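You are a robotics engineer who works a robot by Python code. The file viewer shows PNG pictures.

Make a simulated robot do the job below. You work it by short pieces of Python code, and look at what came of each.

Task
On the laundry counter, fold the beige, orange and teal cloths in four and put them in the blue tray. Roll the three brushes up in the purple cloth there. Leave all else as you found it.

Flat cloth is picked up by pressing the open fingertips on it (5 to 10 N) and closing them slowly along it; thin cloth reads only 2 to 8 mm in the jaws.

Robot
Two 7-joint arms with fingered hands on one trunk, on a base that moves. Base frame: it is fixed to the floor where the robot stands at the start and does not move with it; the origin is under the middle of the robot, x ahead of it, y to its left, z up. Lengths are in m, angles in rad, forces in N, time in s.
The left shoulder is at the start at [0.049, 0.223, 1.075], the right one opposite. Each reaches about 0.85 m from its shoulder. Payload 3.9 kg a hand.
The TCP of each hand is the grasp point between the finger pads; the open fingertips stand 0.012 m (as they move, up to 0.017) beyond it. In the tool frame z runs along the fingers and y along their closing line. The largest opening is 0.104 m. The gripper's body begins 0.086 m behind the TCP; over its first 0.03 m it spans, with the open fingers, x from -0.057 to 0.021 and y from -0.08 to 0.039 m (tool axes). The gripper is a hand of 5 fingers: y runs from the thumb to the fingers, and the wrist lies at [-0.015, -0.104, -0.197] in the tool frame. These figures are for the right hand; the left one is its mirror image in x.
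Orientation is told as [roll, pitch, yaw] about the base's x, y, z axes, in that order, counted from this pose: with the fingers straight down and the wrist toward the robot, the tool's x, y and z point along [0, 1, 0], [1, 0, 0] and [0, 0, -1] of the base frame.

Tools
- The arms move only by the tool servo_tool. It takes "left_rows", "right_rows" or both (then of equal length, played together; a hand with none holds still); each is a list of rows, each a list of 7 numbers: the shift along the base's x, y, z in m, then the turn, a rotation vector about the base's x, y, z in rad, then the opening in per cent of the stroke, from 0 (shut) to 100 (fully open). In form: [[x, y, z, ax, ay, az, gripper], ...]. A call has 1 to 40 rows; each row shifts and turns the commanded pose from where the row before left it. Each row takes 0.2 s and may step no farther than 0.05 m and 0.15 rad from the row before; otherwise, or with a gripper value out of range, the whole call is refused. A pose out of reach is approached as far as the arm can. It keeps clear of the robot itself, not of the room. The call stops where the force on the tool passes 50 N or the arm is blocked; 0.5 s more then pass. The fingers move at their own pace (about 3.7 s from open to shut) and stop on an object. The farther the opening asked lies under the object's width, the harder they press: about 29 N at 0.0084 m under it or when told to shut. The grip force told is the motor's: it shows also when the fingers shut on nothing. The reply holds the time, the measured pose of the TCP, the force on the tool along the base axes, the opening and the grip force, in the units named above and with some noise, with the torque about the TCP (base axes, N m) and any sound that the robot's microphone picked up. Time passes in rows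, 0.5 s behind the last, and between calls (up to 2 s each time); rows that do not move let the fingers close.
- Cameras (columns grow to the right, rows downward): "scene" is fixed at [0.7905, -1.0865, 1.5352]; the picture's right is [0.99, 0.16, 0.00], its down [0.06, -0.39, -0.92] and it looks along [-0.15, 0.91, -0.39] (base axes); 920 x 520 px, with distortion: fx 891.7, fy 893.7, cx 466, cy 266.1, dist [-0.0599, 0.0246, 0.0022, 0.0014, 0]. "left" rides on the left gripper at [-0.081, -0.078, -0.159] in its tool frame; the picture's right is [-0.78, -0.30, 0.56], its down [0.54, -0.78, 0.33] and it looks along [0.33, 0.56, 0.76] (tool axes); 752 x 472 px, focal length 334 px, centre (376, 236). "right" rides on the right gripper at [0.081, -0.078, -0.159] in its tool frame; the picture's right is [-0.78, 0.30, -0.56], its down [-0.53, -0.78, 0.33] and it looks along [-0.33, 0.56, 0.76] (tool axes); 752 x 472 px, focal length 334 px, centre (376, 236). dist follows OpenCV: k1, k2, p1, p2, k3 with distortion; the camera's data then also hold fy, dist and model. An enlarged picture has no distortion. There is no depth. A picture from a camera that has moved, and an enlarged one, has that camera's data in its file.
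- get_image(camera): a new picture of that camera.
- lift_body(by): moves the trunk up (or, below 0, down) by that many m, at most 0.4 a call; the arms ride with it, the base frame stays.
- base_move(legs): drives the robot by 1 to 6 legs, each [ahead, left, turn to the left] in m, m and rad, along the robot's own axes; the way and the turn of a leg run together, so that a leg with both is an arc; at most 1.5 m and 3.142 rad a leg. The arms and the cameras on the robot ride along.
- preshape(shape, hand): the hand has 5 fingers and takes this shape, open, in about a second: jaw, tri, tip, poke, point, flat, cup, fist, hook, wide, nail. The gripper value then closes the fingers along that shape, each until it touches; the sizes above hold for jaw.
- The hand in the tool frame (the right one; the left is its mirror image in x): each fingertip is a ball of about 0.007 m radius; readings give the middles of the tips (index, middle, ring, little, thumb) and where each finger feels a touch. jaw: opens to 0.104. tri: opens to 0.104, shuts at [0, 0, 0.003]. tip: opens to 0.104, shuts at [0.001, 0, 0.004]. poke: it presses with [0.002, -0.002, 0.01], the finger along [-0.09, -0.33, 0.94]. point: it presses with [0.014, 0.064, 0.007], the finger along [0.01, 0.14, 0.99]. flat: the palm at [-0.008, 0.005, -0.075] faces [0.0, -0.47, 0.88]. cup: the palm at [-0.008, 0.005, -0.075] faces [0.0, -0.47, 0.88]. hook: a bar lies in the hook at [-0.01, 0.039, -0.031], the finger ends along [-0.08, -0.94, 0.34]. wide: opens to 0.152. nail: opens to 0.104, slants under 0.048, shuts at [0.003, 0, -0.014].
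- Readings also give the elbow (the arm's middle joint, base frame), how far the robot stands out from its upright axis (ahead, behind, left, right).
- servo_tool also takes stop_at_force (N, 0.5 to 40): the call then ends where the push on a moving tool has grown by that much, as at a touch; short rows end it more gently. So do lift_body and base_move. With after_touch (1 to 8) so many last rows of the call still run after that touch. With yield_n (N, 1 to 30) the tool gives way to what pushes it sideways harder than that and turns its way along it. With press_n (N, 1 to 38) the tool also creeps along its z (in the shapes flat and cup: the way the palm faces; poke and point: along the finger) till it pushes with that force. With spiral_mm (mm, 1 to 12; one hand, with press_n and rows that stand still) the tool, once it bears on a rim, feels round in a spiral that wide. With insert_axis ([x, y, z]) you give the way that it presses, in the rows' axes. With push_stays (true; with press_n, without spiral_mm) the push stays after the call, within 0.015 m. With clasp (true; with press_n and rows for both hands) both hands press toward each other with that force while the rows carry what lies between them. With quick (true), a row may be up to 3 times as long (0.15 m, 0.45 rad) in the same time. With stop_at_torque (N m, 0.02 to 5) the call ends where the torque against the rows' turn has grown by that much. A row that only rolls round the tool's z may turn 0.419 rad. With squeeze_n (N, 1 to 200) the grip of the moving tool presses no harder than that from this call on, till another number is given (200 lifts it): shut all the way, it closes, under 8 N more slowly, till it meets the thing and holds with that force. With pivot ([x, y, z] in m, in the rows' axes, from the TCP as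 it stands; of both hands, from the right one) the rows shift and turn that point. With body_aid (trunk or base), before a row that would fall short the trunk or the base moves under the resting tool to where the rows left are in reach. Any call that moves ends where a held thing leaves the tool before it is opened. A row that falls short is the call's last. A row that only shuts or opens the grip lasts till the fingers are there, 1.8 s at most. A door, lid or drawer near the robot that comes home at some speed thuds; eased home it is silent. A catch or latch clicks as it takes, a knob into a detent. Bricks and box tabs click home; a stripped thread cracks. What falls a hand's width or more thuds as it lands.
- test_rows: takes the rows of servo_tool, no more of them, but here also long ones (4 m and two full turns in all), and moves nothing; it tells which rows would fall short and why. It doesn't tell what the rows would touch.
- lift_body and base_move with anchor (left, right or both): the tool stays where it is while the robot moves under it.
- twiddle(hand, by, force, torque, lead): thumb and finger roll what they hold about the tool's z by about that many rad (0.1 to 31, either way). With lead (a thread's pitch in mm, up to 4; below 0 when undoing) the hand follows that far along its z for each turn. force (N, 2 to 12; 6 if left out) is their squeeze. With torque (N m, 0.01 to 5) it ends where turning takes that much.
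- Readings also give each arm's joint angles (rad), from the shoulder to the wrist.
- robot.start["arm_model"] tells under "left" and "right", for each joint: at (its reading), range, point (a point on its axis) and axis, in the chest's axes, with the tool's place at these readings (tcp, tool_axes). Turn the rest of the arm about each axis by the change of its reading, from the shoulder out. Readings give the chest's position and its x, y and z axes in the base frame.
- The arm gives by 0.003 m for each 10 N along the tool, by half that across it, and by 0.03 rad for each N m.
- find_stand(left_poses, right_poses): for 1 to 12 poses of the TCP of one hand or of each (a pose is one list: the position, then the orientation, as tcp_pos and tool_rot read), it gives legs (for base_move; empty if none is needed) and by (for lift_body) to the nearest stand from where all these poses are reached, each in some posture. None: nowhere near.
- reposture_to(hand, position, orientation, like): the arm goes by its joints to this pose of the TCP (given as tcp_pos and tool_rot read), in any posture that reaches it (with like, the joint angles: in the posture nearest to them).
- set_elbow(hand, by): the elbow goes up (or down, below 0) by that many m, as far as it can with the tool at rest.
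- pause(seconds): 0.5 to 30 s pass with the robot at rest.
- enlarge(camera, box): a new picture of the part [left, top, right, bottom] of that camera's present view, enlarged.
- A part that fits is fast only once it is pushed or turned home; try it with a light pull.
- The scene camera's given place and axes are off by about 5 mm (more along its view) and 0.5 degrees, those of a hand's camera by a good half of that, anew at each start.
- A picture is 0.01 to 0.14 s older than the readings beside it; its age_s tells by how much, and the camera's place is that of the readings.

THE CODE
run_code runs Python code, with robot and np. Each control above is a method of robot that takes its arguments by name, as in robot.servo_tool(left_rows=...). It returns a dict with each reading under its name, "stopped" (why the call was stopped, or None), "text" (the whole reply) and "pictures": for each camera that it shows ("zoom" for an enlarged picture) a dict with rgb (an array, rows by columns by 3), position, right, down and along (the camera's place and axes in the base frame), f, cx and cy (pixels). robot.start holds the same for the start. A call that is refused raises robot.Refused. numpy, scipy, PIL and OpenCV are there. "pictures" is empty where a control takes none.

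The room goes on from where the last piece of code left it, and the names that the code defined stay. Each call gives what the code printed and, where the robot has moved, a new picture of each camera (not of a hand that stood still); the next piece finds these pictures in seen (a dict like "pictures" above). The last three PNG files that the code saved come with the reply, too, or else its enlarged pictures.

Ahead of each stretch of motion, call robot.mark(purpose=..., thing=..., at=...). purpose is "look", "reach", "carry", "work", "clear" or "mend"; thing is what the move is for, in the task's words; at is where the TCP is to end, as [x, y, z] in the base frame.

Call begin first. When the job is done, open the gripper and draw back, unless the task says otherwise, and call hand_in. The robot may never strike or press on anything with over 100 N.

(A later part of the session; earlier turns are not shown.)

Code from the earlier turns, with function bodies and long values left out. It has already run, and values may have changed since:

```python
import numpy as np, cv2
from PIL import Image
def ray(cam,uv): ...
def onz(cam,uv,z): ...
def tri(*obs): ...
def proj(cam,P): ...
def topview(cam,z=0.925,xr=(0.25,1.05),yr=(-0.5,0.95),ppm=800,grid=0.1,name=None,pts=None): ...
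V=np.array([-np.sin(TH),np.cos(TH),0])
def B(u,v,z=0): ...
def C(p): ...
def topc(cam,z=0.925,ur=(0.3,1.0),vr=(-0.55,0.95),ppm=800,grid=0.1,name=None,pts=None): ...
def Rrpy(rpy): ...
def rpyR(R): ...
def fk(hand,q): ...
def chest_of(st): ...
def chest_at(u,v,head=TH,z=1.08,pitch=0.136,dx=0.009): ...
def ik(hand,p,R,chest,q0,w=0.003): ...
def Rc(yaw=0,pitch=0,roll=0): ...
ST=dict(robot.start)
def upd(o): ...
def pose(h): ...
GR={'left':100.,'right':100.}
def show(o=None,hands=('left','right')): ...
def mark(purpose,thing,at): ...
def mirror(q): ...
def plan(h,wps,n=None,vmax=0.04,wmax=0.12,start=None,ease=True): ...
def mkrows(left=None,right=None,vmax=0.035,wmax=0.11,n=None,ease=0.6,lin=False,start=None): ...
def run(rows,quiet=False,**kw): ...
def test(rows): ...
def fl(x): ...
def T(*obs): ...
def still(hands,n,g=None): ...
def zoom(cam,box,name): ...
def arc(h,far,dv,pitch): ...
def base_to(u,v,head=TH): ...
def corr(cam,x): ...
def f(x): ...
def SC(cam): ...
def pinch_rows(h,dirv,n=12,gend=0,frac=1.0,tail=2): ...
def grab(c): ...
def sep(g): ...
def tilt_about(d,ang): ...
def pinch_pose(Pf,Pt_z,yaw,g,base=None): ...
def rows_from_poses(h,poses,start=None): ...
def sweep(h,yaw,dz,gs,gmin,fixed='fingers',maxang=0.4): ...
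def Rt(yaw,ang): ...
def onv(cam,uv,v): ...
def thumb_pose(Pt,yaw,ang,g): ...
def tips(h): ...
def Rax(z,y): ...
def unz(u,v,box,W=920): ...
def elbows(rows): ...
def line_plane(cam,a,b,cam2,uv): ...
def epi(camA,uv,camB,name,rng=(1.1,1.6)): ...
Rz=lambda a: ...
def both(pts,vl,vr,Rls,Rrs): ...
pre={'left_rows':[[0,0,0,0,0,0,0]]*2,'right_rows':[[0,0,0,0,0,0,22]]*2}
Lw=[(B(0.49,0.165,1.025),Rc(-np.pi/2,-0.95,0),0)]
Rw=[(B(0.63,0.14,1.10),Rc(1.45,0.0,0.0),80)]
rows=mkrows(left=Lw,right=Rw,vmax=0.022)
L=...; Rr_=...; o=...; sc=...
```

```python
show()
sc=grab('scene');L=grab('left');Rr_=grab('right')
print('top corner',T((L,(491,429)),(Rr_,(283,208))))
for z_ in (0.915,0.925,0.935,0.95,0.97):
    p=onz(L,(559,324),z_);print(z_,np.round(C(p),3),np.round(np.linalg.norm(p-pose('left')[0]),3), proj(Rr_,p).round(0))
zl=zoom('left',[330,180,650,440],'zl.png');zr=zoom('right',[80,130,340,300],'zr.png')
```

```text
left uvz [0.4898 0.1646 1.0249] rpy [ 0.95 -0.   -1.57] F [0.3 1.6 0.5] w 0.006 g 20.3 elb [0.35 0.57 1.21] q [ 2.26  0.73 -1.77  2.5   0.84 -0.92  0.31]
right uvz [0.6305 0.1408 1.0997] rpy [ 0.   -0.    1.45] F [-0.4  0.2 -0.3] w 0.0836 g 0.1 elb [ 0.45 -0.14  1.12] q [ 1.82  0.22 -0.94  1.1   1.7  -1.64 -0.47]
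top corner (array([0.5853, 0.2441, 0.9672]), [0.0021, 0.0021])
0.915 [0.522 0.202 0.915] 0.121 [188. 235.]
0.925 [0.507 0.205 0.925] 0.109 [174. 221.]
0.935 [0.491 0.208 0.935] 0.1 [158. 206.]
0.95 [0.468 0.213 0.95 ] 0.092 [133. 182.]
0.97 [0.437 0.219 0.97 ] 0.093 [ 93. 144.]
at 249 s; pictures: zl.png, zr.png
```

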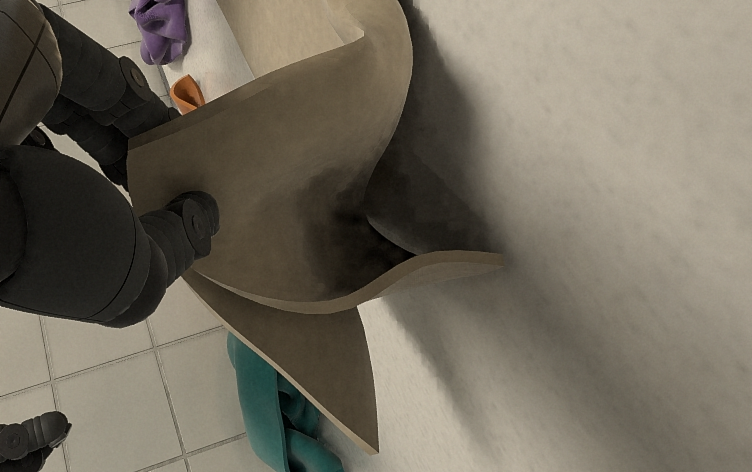

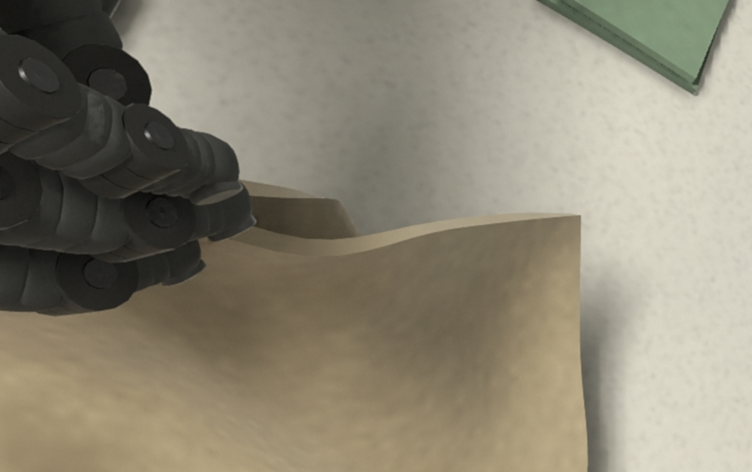

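```python
zs=zoom('scene',[360,300,510,385],'z.png')
pl,Rl=pose('left');pr,Rr0=pose('right')
Lw=[(B(0.49,0.195,0.995),Rc(-np.pi/2,-0.8,0),0),(B(0.49,0.2,1.0),Rc(-1.5,-0.75,0),40),(B(0.48,0.15,1.07),Rc(-0.9,-0.3,0),55),(B(0.475,-0.03,1.02),Rc(0.2,0.0,-0.1),55)]
Rw=[(B(0.63,0.08,1.09),Rc(1.5,0,0),75),(B(0.63,0.04,1.08),Rc(1.52,0,0),70),(B(0.625,-0.04,1.05),Rc(1.55,0,0),65),(B(0.62,-0.08,1.0),Rc(np.pi/2,0,0),62)]
rows=mkrows(left=Lw,right=Rw,vmax=0.03)
o=test(rows);elbows(rows)
```

```text
24 rows: every row is in reach
left fingertips at the last pose, as now bent (base frame): [[0.482, 0.092, 1.015], [0.473, 0.105, 1.013], [0.459, 0.118, 1.017], [0.455, 0.133, 1.028], [0.466, 0.087, 1.02]]
right fingertips at the last pose, as now bent (base frame): [[0.602, 0.124, 0.997], [0.619, 0.127, 0.997], [0.634, 0.132, 1.001], [0.649, 0.136, 1.016], [0.632, 0.03, 0.998]]
left lowest elbow over the counter (4, array([0.32, 0.6 , 1.19])) miss 0.0054 q [ 2.44 -0.2  -1.74  1.6   1.68 -1.42  2.  ]
right lowest elbow over the counter (23, array([ 0.39, -0.29,  1.04])) miss 0.0 q [ 1.53  0.71 -0.84  1.31  1.82 -1.76 -0.88]
at 249 s; pictures: scene, z.png
```

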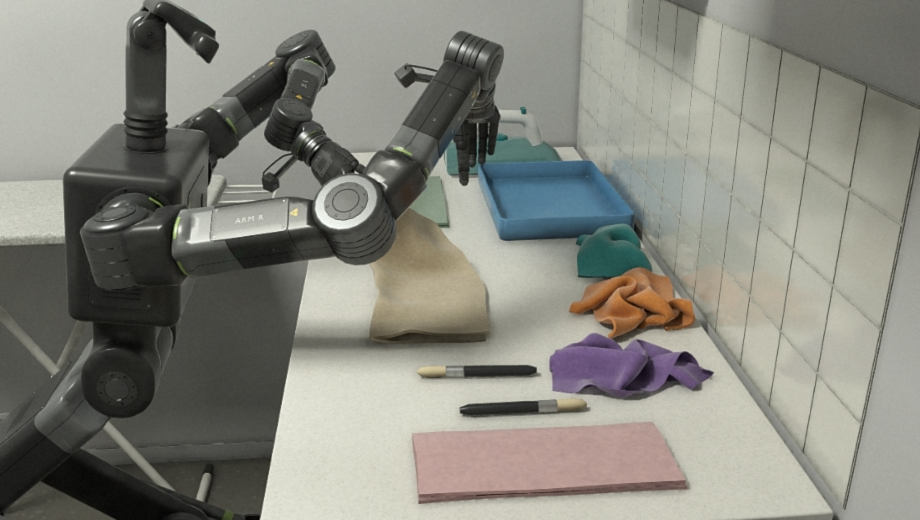

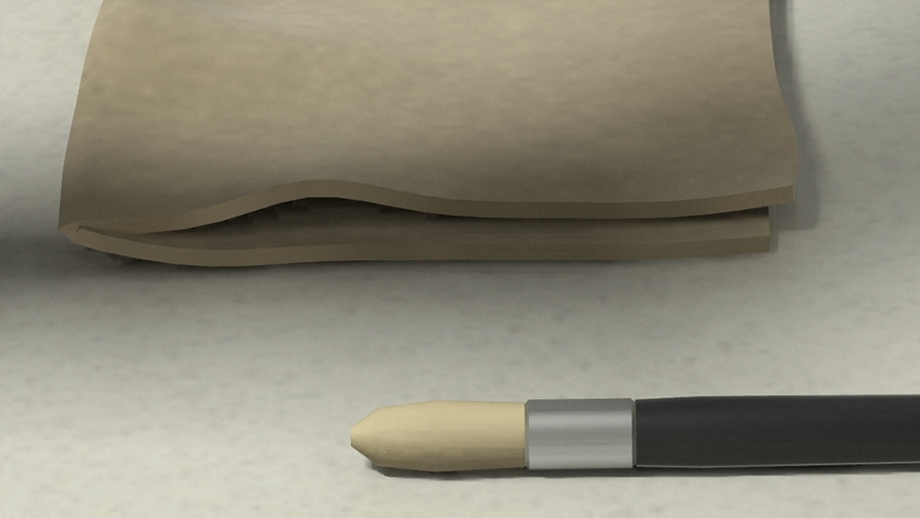

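```python
mark('mend','beige cloth',B(0.475,-0.03,1.02))
r1=mkrows(left=[(B(0.49,0.195,0.995),Rc(-np.pi/2,-0.8,0),0)],right=[(B(0.63,0.10,1.095),Rc(1.5,0,0),75)],n=3)
r1['left_rows'][-1][6]=30
r1['left_rows']+= [[0,0,0,0,0,0,35]]*3
r1['right_rows']+= [[*fl(B(0,-0.015,-0.004)),0,0,0,72]]*3
GR['left']=35;GR['right']=72
r2=mkrows(left=[(B(0.48,0.16,1.06),Rc(-1.0,-0.35,0),55),(B(0.475,-0.03,1.02),Rc(0.2,0.0,-0.1),55)],right=[(B(0.625,-0.01,1.06),Rc(1.55,0,0),65),(B(0.62,-0.08,1.0),Rc(np.pi/2,0,0),62)],vmax=0.03,
          start={'left':(B(0.49,0.195,0.995),Rc(-np.pi/2,-0.8,0)),'right':(B(0.63,0.055,1.083),Rc(1.5,0,0))})
rows={k:r1[k]+r2[k] for k in r1}
o=test(rows)
if 'every row' in o['text']:
    o=run(rows)
    sc=grab('scene');L=grab('left');Rr_=grab('right')
    topc(Rr_,0.916,(0.42,0.70),(-0.2,0.1),2500,0.02,'t.png')
```

```text
27 rows: every row is in reach
left fingertips at the last pose, as now bent (base frame): [[0.482, 0.092, 1.015], [0.473, 0.105, 1.013], [0.46, 0.118, 1.017], [0.455, 0.133, 1.028], [0.466, 0.087, 1.02]]
right fingertips at the last pose, as now bent (base frame): [[0.601, 0.124, 0.996], [0.619, 0.128, 0.996], [0.634, 0.133, 1.0], [0.649, 0.136, 1.015], [0.632, 0.031, 0.997]]
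t 255.7 stopped: None []
left uvz [ 0.4752 -0.0301  1.0199] rpy [-0.1   0.01  0.2 ] F [-0.5 -0.3  0.5] w 0.056 g 0.1 elb [0.4  0.29 1.25] q [ 2.31 -0.17 -1.61  1.62  1.53 -1.57  2.01]
right uvz [ 0.6193 -0.0806  1.0004] rpy [-0.01  0.    1.57] F [-0.3  0.5  0.3] w 0.0644 g 0.1 elb [ 0.39 -0.29  1.04] q [ 1.53  0.7  -0.82  1.32  1.81 -1.76 -0.88]
  >> left joints allow a turn about the tool's z of: [3.316, -0.349] | right joints allow a turn about the tool's z of: [4.189, -1.047]
at 256 s; pictures: scene, right, left, t.png
```

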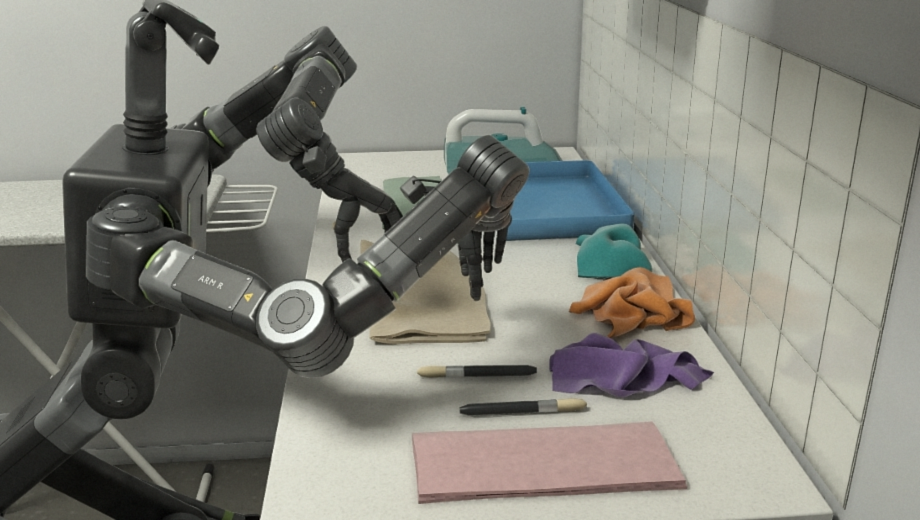

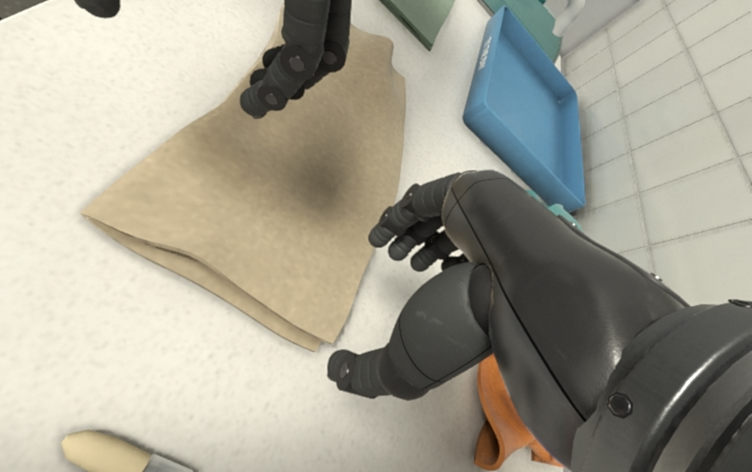

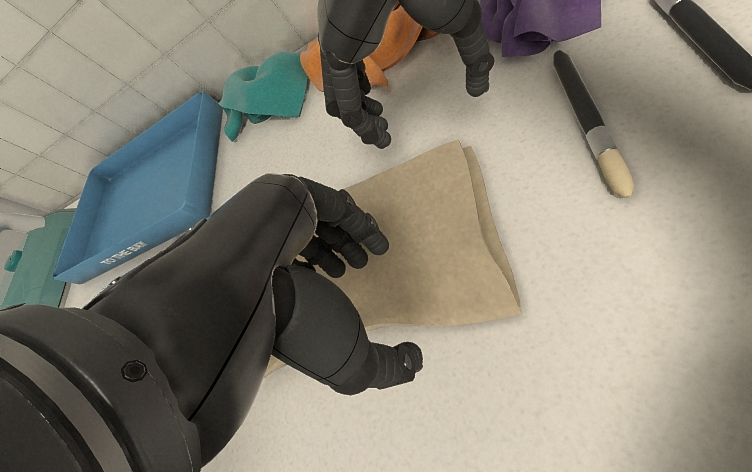

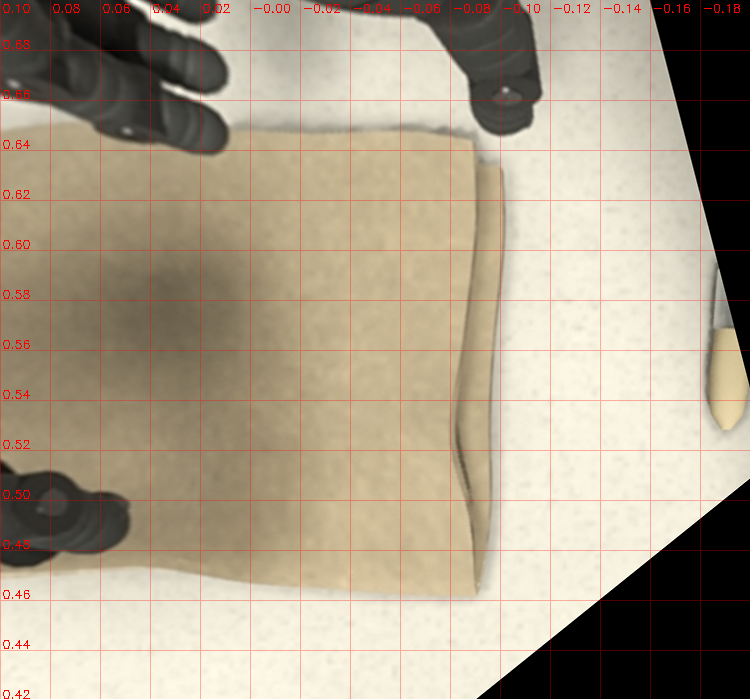

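```python
zr=zoom('right',[260,290,380,366],'zr.png');zl=zoom('left',[410,120,530,196],'zl.png')
print('closed',T((L,(521,311)),(Rr_,(82,213))))
print('top',T((L,(459,140)),(Rr_,(333,342))))
print('bottom',T((L,(470,146)),(Rr_,(319,350))))
```

```text
closed (array([ 0.4679, -0.0948,  0.9324]), [0.0, 0.0])
top (array([ 0.6377, -0.0927,  0.9293]), [0.0011, 0.0011])
bottom (array([ 0.634 , -0.0997,  0.919 ]), [0.0012, 0.0012])
at 256 s; pictures: zr.png, zl.png
```

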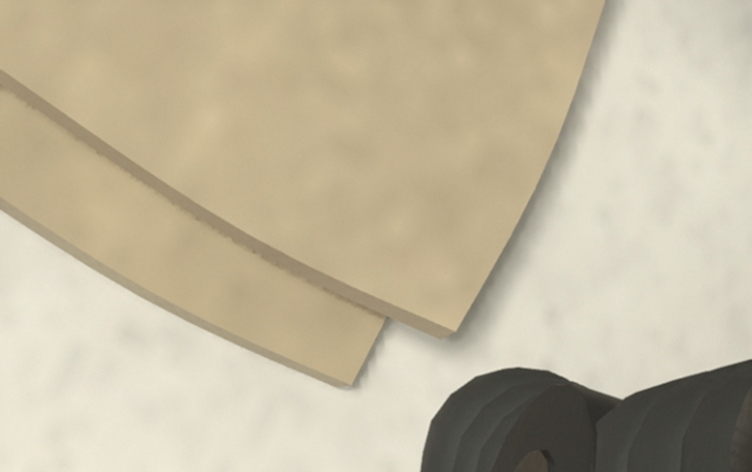

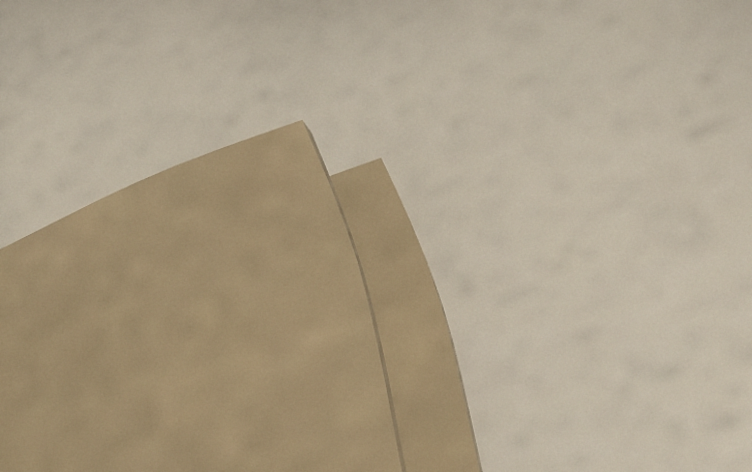

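```python
def try_pair(yawL,maxang):
    pL,RL=pinch_pose(B(0.499,-0.071,0.929),0.9188,yawL,45)
    pR,RR,_=thumb_pose(B(0.610,-0.0975,0.9205+0.008),np.pi/2,0.068,50)
    rows=mkrows(left=[(pL+B(0,0,0.025),RL,45),(pL,RL,45)],right=[(pR+B(0,0,0.02),RR,50),(pR,RR,50)],vmax=0.022)
    # closing
    Pf=B(0.499,-0.071,0.929);Rb=Rc(yawL);d=Rb[:,1];out=[]
    gs=list(np.linspace(45,0,10)[1:])
    for g in gs:
        s=sep(max(g,8));ang=np.clip(np.arcsin(np.clip(0.0112/s,-.9,.9)),-maxang,maxang);R2=tilt_about(d,ang)@Rb
        out.append((Pf-R2@np.array([0,s/2,0.004]),R2,g))
    r2=rows_from_poses('left',out,start=(pL,RL));r2['right_rows']=[[0,0,0,0,0,0,50]]*len(gs)
    al={k:rows[k]+r2[k] for k in rows}
    o=test(al);elbows(al)
    return rows,r2
for y in (0.3,0.1):
    print('yaw',y);try_pair(y,0.3)
```

```text
yaw 0.3
15 rows: left hand would fall short: row 3, 4 (row 3: the arm would meet the robot's body; short by 0.022 m and 0.07 rad; no clear posture reaches the last pose from here; it does with the base -0.071 m ahead and -0.071 to the left; it does with the tool turned by [-0.209, -0.14, -0.07] rad about the base axes; with body_aid the robot looks for a place from which the rows are in reach)
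left fingertips at the last pose, as now bent (base frame): [[0.523, 0.064, 0.936], [0.515, 0.079, 0.936], [0.505, 0.093, 0.94], [0.496, 0.105, 0.952], [0.462, 0.034, 0.916]]
right fingertips at the last pose, as now bent (base frame): [[0.591, 0.128, 0.932], [0.607, 0.133, 0.932], [0.623, 0.137, 0.936], [0.638, 0.142, 0.948], [0.617, 0.052, 0.928]]
left lowest elbow over the counter (10, array([0.43, 0.22, 1.1 ])) miss 0.0303 q [ 1.8  -0.37 -1.57  1.57  0.84 -1.97  2.04]
right lowest elbow over the counter (6, array([ 0.37, -0.3 ,  1.  ])) miss 0.0 q [ 1.34  0.75 -0.81  1.44  1.82 -1.61 -0.91]
yaw 0.1
15 rows: every row is in reach
left fingertips at the last pose, as now bent (base frame): [[0.524, 0.06, 0.936], [0.519, 0.076, 0.936], [0.512, 0.091, 0.94], [0.505, 0.105, 0.952], [0.458, 0.042, 0.916]]
right fingertips at the last pose, as now bent (base frame): [[0.591, 0.128, 0.932], [0.607, 0.133, 0.932], [0.623, 0.137, 0.936], [0.638, 0.142, 0.948], [0.617, 0.052, 0.928]]
left lowest elbow over the counter (10, array([0.43, 0.22, 1.09])) miss 0.0085 q [ 1.78 -0.37 -1.57  1.61  0.76 -1.93  1.91]
right lowest elbow over the counter (6, array([ 0.37, -0.3 ,  1.  ])) miss 0.0 q [ 1.34  0.75 -0.81  1.44  1.82 -1.61 -0.91]
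at 256 s; pictures: scene
```

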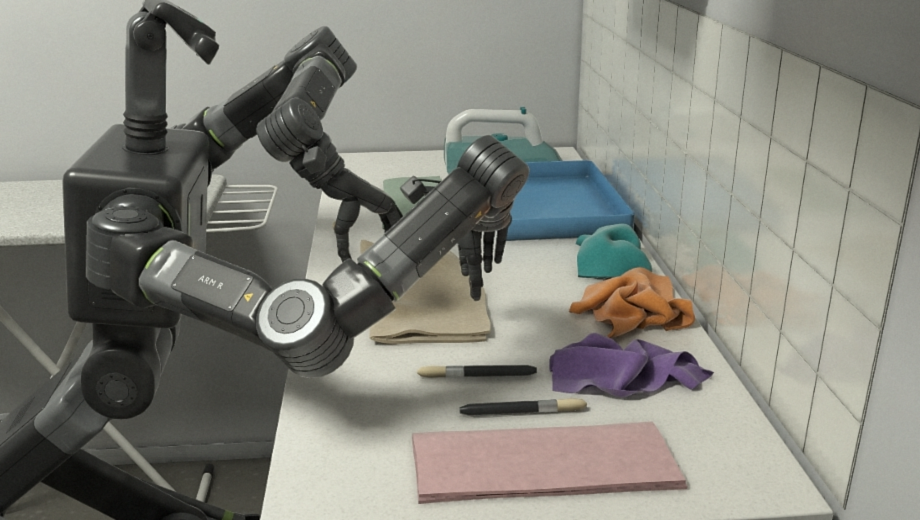

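```python
rows,r2=try_pair(0.05,0.3)
mark('reach','beige cloth',B(0.49,-0.072,0.928))
o=run(rows)
print(tips('left'),tips('right'))
o=run({'left_rows':r2['left_rows']+[[0,0,0,0,0,0,0]]*2},squeeze_n=20)
sc=grab('scene');L=grab('left');Rr_=grab('right')
zr=zoom('right',[240,230,480,420],'zr.png');zl=zoom('left',[300,160,540,380],'zl.png')
```

```text
15 rows: every row is in reach
left fingertips at the last pose, as now bent (base frame): [[0.524, 0.058, 0.936], [0.52, 0.075, 0.936], [0.514, 0.091, 0.94], [0.508, 0.105, 0.952], [0.457, 0.045, 0.916]]
right fingertips at the last pose, as now bent (base frame): [[0.591, 0.128, 0.932], [0.607, 0.133, 0.932], [0.623, 0.137, 0.936], [0.638, 0.142, 0.948], [0.617, 0.052, 0.928]]
left lowest elbow over the counter (10, array([0.43, 0.22, 1.09])) miss 0.0029 q [ 1.77 -0.37 -1.57  1.62  0.75 -1.92  1.88]
right lowest elbow over the counter (6, array([ 0.37, -0.3 ,  1.  ])) miss 0.0 q [ 1.34  0.75 -0.81  1.44  1.82 -1.61 -0.91]
t 257.6 stopped: None [('left_touch', [None, None, None, None, [-0.0037, -0.0344, 0.0121]])]
left uvz [ 0.4681 -0.0726  0.9283] rpy [-0.   -0.18  0.05] F [-0.4  0.3  2.6] w 0.0472 g 0.1 elb [0.42 0.22 1.16] q [ 2.01 -0.38 -1.66  1.61  1.1  -1.72  2.02]
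right uvz [ 0.6092 -0.0645  0.9339] rpy [ 0.   -0.07  1.57] F [-0.4  0.4  0.2] w 0.0516 g 0.1 elb [ 0.37 -0.3   1.  ] q [ 1.36  0.76 -0.83  1.44  1.83 -1.6  -0.91]
  >> left_touch: [-, -, -, -, [-0.0037, -0.0344, 0.0121]] | left joints allow a turn about the tool's z of: [2.967, 0.0] | right joints allow a turn about the tool's z of: [3.84, -1.571]
[[ 0.4998 -0.0774  0.9302]
 [ 0.4984 -0.0595  0.9296]
 [ 0.4967 -0.044   0.9341]
 [ 0.4972 -0.0286  0.9471]
 [ 0.438  -0.0741  0.9195]] [[ 0.6033 -0.031   0.9325]
 [ 0.6196 -0.0314  0.932 ]
 [ 0.6363 -0.0302  0.9361]
 [ 0.6514 -0.0291  0.9482]
 [ 0.6089 -0.0984  0.929 ]]
t 260.6 stopped: None []
left uvz [ 0.4873 -0.0719  0.9295] rpy [ 0.   -0.3   0.05] F [-0.1  0.3  1.3] w 0.0144 g 19.9 elb [0.42 0.22 1.14] q [ 1.92 -0.38 -1.66  1.61  0.91 -1.81  1.98]
  >> left_mean force: [-0.35, 0.28, 1.36] | right_mean force: [-0.5, 0.25, -0.09] | left joints allow a turn about the tool's z of: [2.967, 0.0]
at 261 s; pictures: scene, right, left, zr.png, zl.png
```

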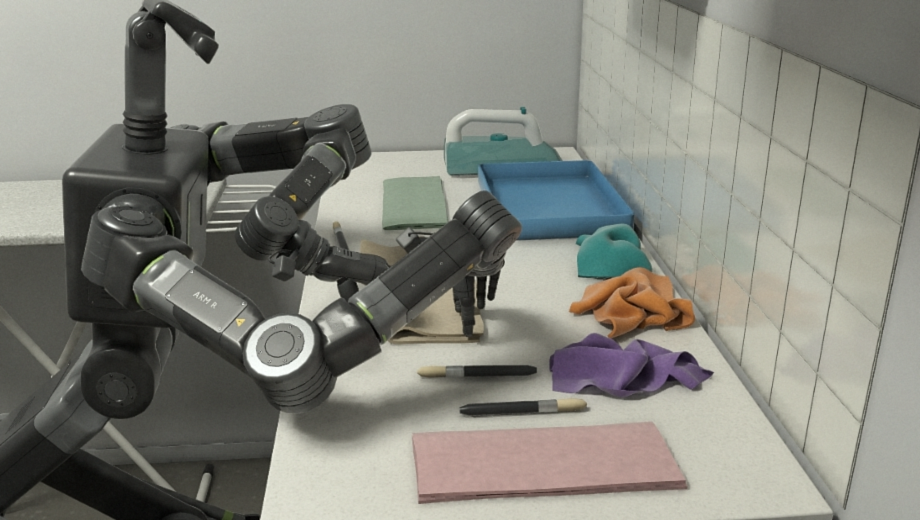

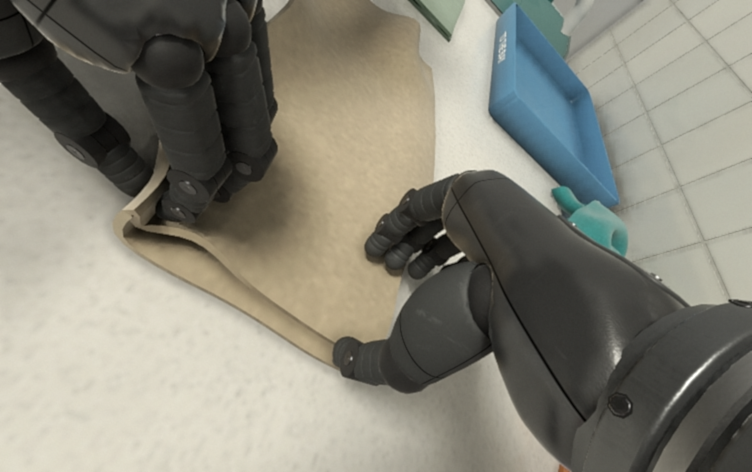

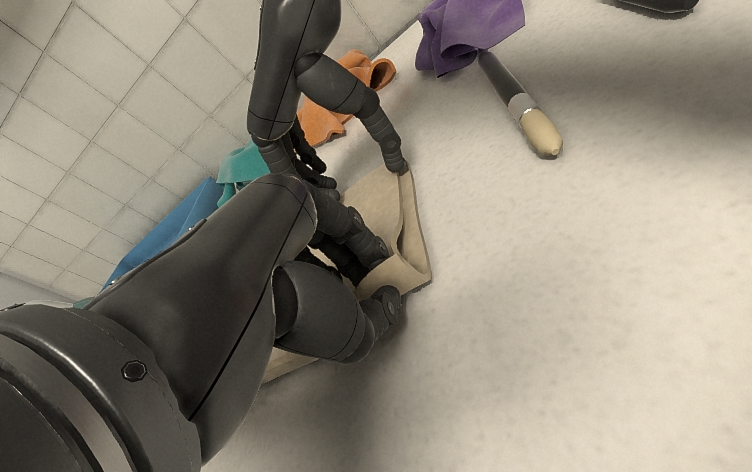

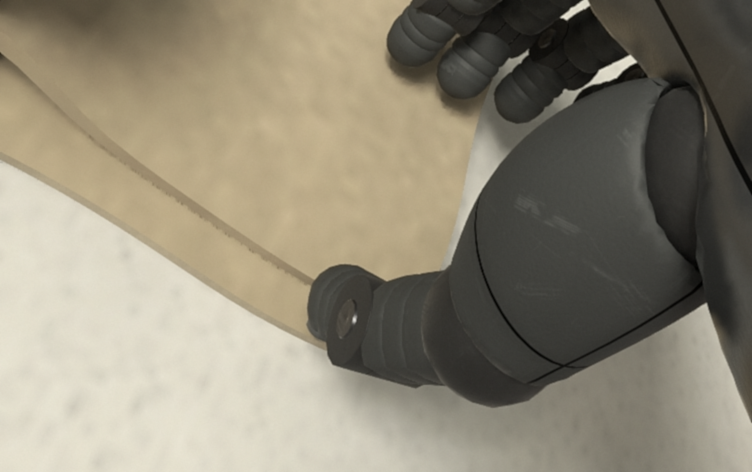

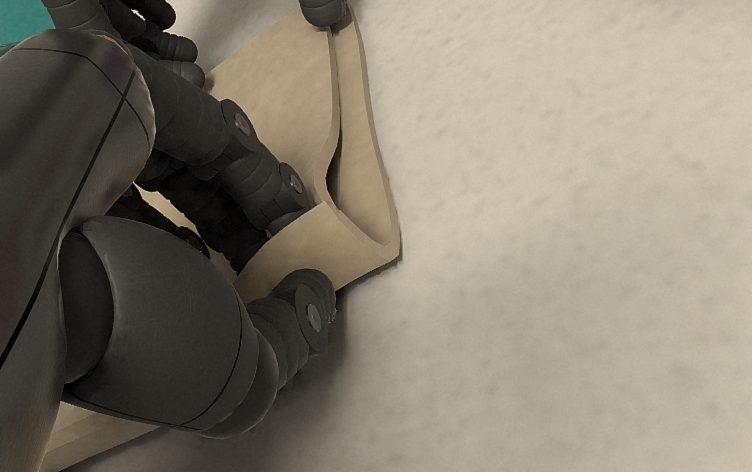

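```python
print(C(onz(zr,(300,328),0.914)),C(onz(zr,(300,272),0.922)),C(onz(zr,(470,190),0.92)))
mark('work','beige cloth',B(0.61,-0.045,0.926))
p,R=pose('right')
tq0=np.array(ST['right_wrist torque']) if 'right_wrist torque' in ST else None
print([k for k in ST if 'wrist' in k or 'torque' in k])
rows={'right_rows':[[*fl(B(0,0.0,-0.004)),0,0,0,50]]+[[0,0,0,0,0,0,50]]*5}
o=run(rows,press_n=8)
print(tips('right'),[ (k,np.round(C(o[k]),3)) for k in o if 'right' in k and 'torque' in k],tq0)
zr=zoom('right',[240,230,480,420],'zr.png')
```

```text
[ 0.60722965 -0.10086266  0.914     ] [ 0.59929265 -0.09274986  0.922     ] [ 0.63790247 -0.05169638  0.92      ]
['left_wrist_torque', 'right_wrist_torque']
t 262.1 stopped: None []
right uvz [ 0.6103 -0.0641  0.9264] rpy [ 0.   -0.07  1.57] F [-1.6  0.1  7.1] w 0.0518 g 0.0 elb [ 0.37 -0.3   1.  ] q [ 1.34  0.76 -0.83  1.44  1.82 -1.59 -0.92]
  >> left_mean force: [0.28, 0.51, 1.93] | right_mean force: [-1.02, -0.29, 7.41] | right joints allow a turn about the tool's z of: [3.84, -1.92]
[[ 0.6044 -0.0306  0.9249]
 [ 0.6207 -0.0311  0.9244]
 [ 0.6374 -0.0299  0.9286]
 [ 0.6524 -0.0288  0.9407]
 [ 0.6099 -0.0981  0.9216]] [('right_wrist_torque', array([-0.156, -0.042, -0.02 ]))] None
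at 262 s; pictures: scene, right, left, zr.png
```

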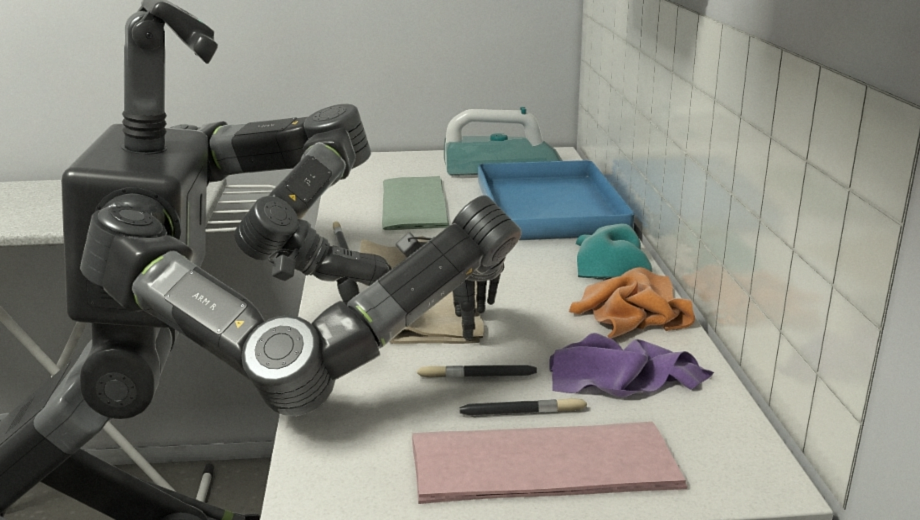

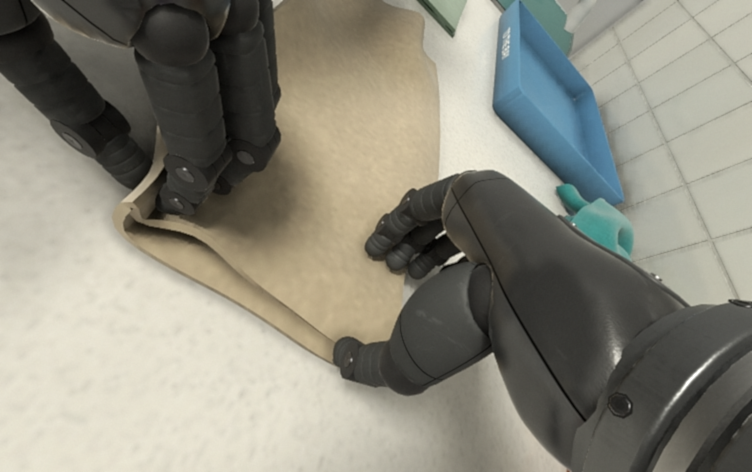

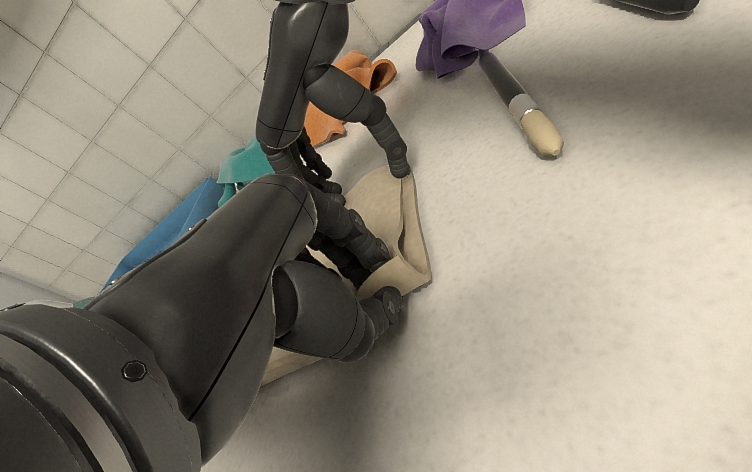

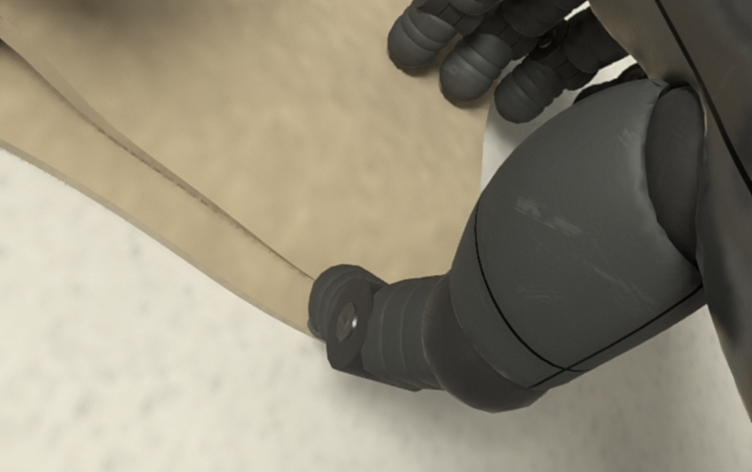

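```python
gs=[50]+list(np.linspace(50,0,12)[1:])+[0,0]
rows=sweep('right',np.pi/2,0.002,gs,10,'fingers',0.11)
o=run(rows,press_n=9,squeeze_n=20)
print(tips('right'),np.round(C(o['right_wrist_torque']),3))
zr=zoom('right',[240,200,480,390],'zr.png');zs=zoom('scene',[400,270,540,360],'z.png')
```

```text
t 265.5 stopped: None []
right uvz [ 0.6104 -0.0435  0.9249] rpy [ 0.   -0.11  1.57] F [ 0.3 -0.8  9.8] w 0.0092 g 20.0 elb [ 0.37 -0.29  0.99] q [ 1.32  0.73 -0.82  1.45  1.83 -1.55 -0.9 ]
  >> left_mean force: [0.51, 0.29, 2.28] | right_mean force: [-0.37, -1.83, 9.39] | right joints allow a turn about the tool's z of: [3.84, -1.571]
[[ 0.6045 -0.0328  0.9232]
 [ 0.6212 -0.0336  0.9225]
 [ 0.6388 -0.0355  0.9245]
 [ 0.6533 -0.0358  0.9379]
 [ 0.609  -0.0512  0.9229]] [-0.003 -0.051 -0.02 ]
at 266 s; pictures: scene, right, zr.png, z.png
```

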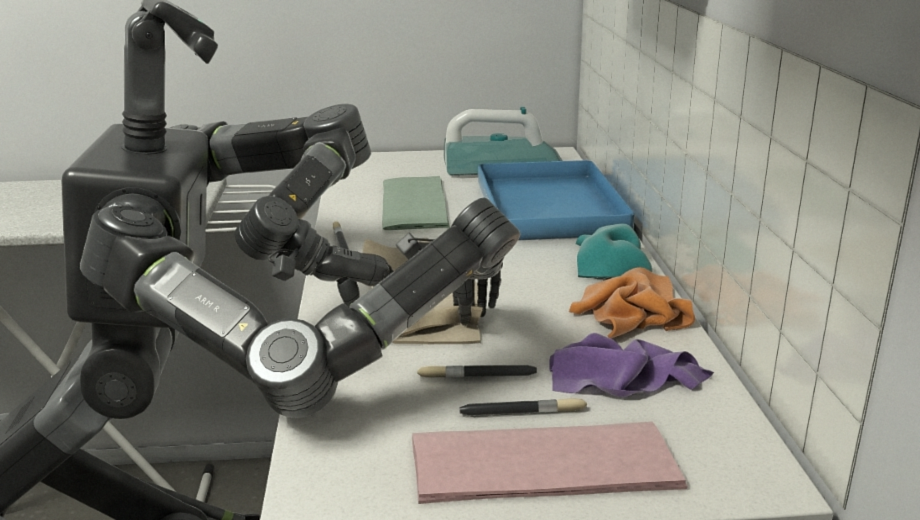

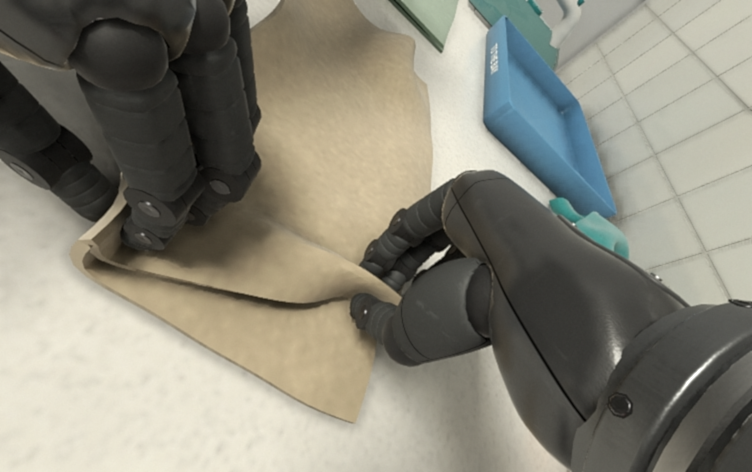

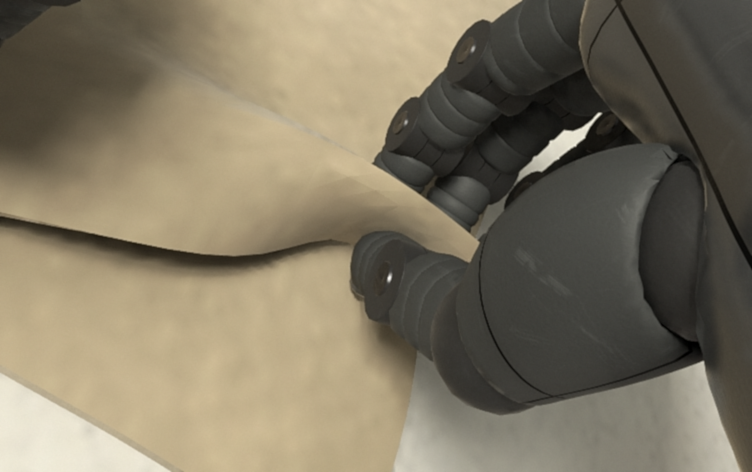

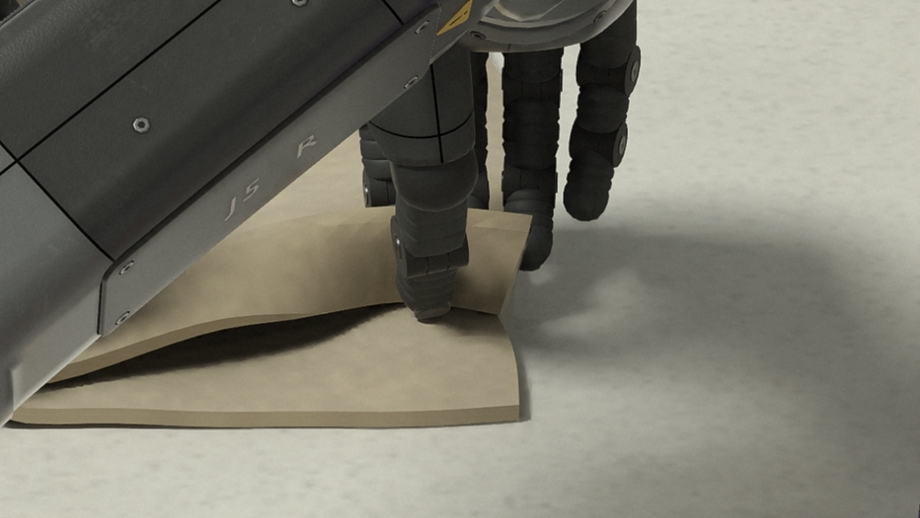

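```python
pl,Rl=pose('left');pr,Rr0=pose('right')
mark('mend','beige cloth',B(0.60,-0.085,0.955))
Rw=[(B(0.610,-0.052,0.932),Rt(np.pi/2,0.11),25),(B(0.610,-0.070,0.942),Rt(np.pi/2,0.15),50),(B(0.605,-0.088,0.955),Rt(np.pi/2,0.25),65)]
Lw=[(pl+B(0,0,0.004),Rl,0),(B(0.492,-0.066,0.96),Rc(0.0,-0.33,0),0),(B(0.497,-0.060,0.995),Rc(-0.1,-0.35,-0.05),0)]
rows=mkrows(left=Lw,right=Rw,n=12,ease=0.3)
o=test(rows)
if 'every row' in o['text']:
    o=run(rows)
    sc=grab('scene');L=grab('left');Rr_=grab('right')
    zs=zoom('scene',[370,255,540,365],'z.png')
```

```text
12 rows: every row is in reach
left fingertips at the last pose, as now bent (base frame): [[0.511, 0.064, 0.996], [0.508, 0.079, 0.995], [0.5, 0.096, 0.997], [0.494, 0.11, 1.009], [0.493, 0.065, 0.993]]
right fingertips at the last pose, as now bent (base frame): [[0.599, 0.076, 0.949], [0.615, 0.08, 0.949], [0.632, 0.082, 0.951], [0.647, 0.084, 0.964], [0.608, 0.06, 0.947]]
t 268.4 stopped: None []
left uvz [ 0.4965 -0.06    0.9943] rpy [-0.01 -0.35 -0.08] F [-0.4  0.4 -0.4] w 0.0104 g 20.2 elb [0.43 0.26 1.18] q [ 2.03 -0.26 -1.56  1.73  0.91 -1.75  1.85]
right uvz [ 0.6041 -0.0879  0.9495] rpy [-0.   -0.24  1.58] F [-0.   0.7 -0.2] w 0.069 g 0.1 elb [ 0.35 -0.32  0.99] q [ 1.28  0.82 -0.71  1.4   1.97 -1.6  -1.  ]
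  >> left joints allow a turn about the tool's z of: [2.967, -0.349] | right joints allow a turn about the tool's z of: [4.189, -1.745]
at 268 s; pictures: scene, right, left, z.png
```

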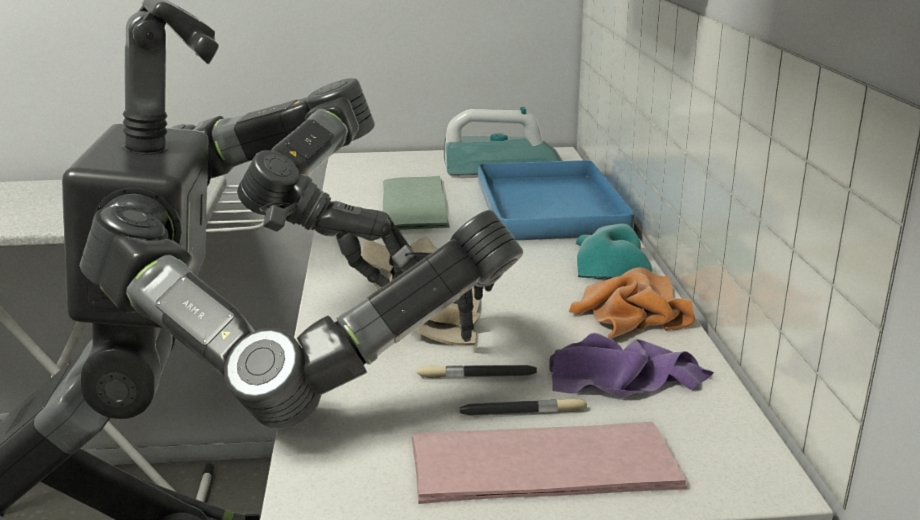

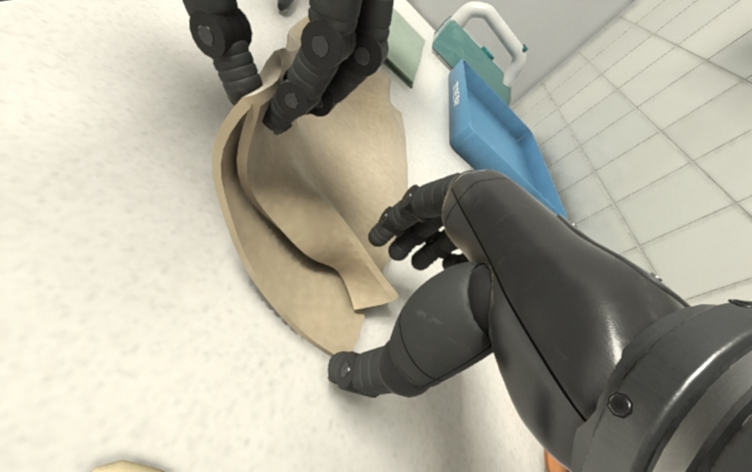

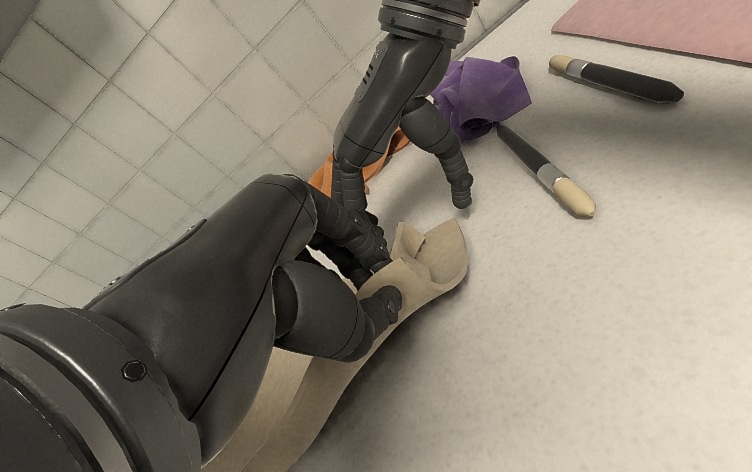

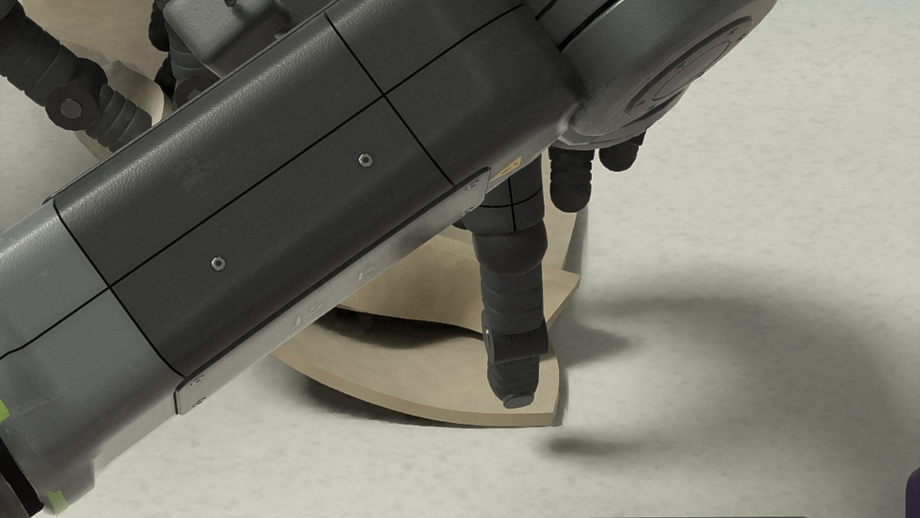

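```python
zr=zoom('right',[190,170,430,390],'zr.png');zl=zoom('left',[370,190,490,310],'zl.png')
S=SC(zs)
print('bottom corner',T((S,(553,414)),(L,(456,218))))
print('top corner',T((S,(579,276)),(Rr_,(398,299)),(L,(401,221))))
# lower edge: scene rays against the curve seen by the right camera
for a in [(470,412),(400,398),(350,380),(300,355)]:
    o_,d_=ray(S,a);out=[]
    for v_ in (-0.11,-0.10,-0.09,-0.08):
        p=o_+d_*(v_-o_@V)/(d_@V);out.append((np.round(C(p),3).tolist(),proj(Rr_,p).round(0).tolist()))
    print(a,out)
```

```text
bottom corner (array([ 0.6144, -0.1138,  0.9173]), [0.0011, 0.0011])
top corner (array([ 0.6279, -0.0709,  0.9425]), [0.0007, 0.0003, 0.001])
(470, 412) [([0.59, -0.11, 0.918], [312.0, 339.0]), ([0.591, -0.1, 0.913], [314.0, 328.0]), ([0.592, -0.09, 0.908], [316.0, 318.0]), ([0.593, -0.08, 0.902], [317.0, 309.0])]
(400, 398) [([0.569, -0.11, 0.925], [285.0, 318.0]), ([0.569, -0.1, 0.919], [288.0, 307.0]), ([0.57, -0.09, 0.914], [291.0, 298.0]), ([0.571, -0.08, 0.908], [293.0, 289.0])]
(350, 380) [([0.553, -0.11, 0.932], [265.0, 300.0]), ([0.554, -0.1, 0.926], [270.0, 289.0]), ([0.555, -0.09, 0.921], [273.0, 280.0]), ([0.555, -0.08, 0.916], [277.0, 271.0])]
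(300, 355) [([0.539, -0.11, 0.941], [246.0, 277.0]), ([0.539, -0.1, 0.936], [251.0, 267.0]), ([0.54, -0.09, 0.93], [256.0, 258.0]), ([0.54, -0.08, 0.925], [261.0, 250.0])]
at 268 s; pictures: zr.png, zl.png
```

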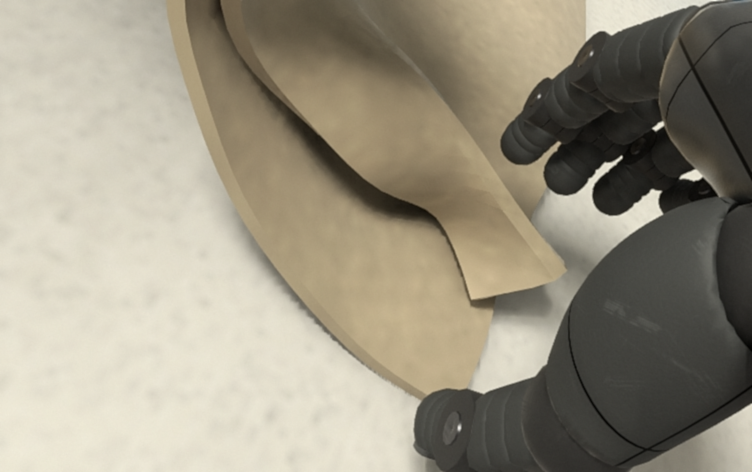

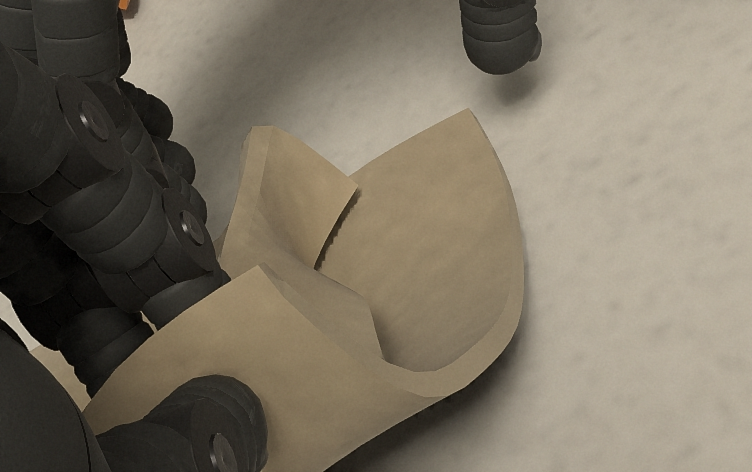

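```python
Lw=[(B(0.515,-0.058,1.035),Rc(-0.3,-0.75,-0.05),0)]
Rw=[(B(0.61,-0.10,0.99),Rt(np.pi/2,0.15),68)]
rows=mkrows(left=Lw,right=Rw,n=6)
o=test(rows);elbows(rows)
if 'every row' in o['text']:
    o=run(rows)
    sc=grab('scene');L=grab('left');Rr_=grab('right')
    zs=zoom('scene',[370,255,540,365],'z.png');zr=zoom('right',[170,120,450,380],'zr.png')
```

```text
6 rows: every row is in reach
left fingertips at the last pose, as now bent (base frame): [[0.527, 0.067, 1.041], [0.525, 0.083, 1.042], [0.519, 0.101, 1.045], [0.511, 0.113, 1.057], [0.511, 0.072, 1.033]]
right fingertips at the last pose, as now bent (base frame): [[0.6, 0.095, 0.992], [0.617, 0.099, 0.992], [0.632, 0.103, 0.996], [0.647, 0.108, 1.01], [0.626, 0.017, 0.981]]
left lowest elbow over the counter (0, array([0.43, 0.26, 1.18])) miss 0.0 q [ 2.17 -0.25 -1.72  1.86  0.64 -1.73  1.82]
right lowest elbow over the counter (0, array([ 0.36, -0.32,  0.99])) miss 0.0 q [ 1.42  0.79 -0.75  1.34  1.92 -1.71 -0.95]
t 270.2 stopped: None []
left uvz [ 0.5161 -0.0578  1.0347] rpy [ 0.21 -0.72 -0.37] F [ 0.1  1.8 -0.3] w 0.007 g 20.1 elb [0.43 0.27 1.18] q [ 2.07 -0.24 -1.65  1.86  0.55 -1.78  1.72]
right uvz [ 0.6109 -0.1009  0.9899] rpy [-0.   -0.15  1.57] F [-0.5  0.8 -0.1] w 0.0716 g 0.0 elb [ 0.37 -0.31  1.02] q [ 1.42  0.79 -0.74  1.34  1.92 -1.71 -0.94]
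  >> left joints allow a turn about the tool's z of: [2.793, -0.349] | right joints allow a turn about the tool's z of: [4.189, -1.571]
at 271 s; pictures: scene, right, left, z.png, zr.png
```

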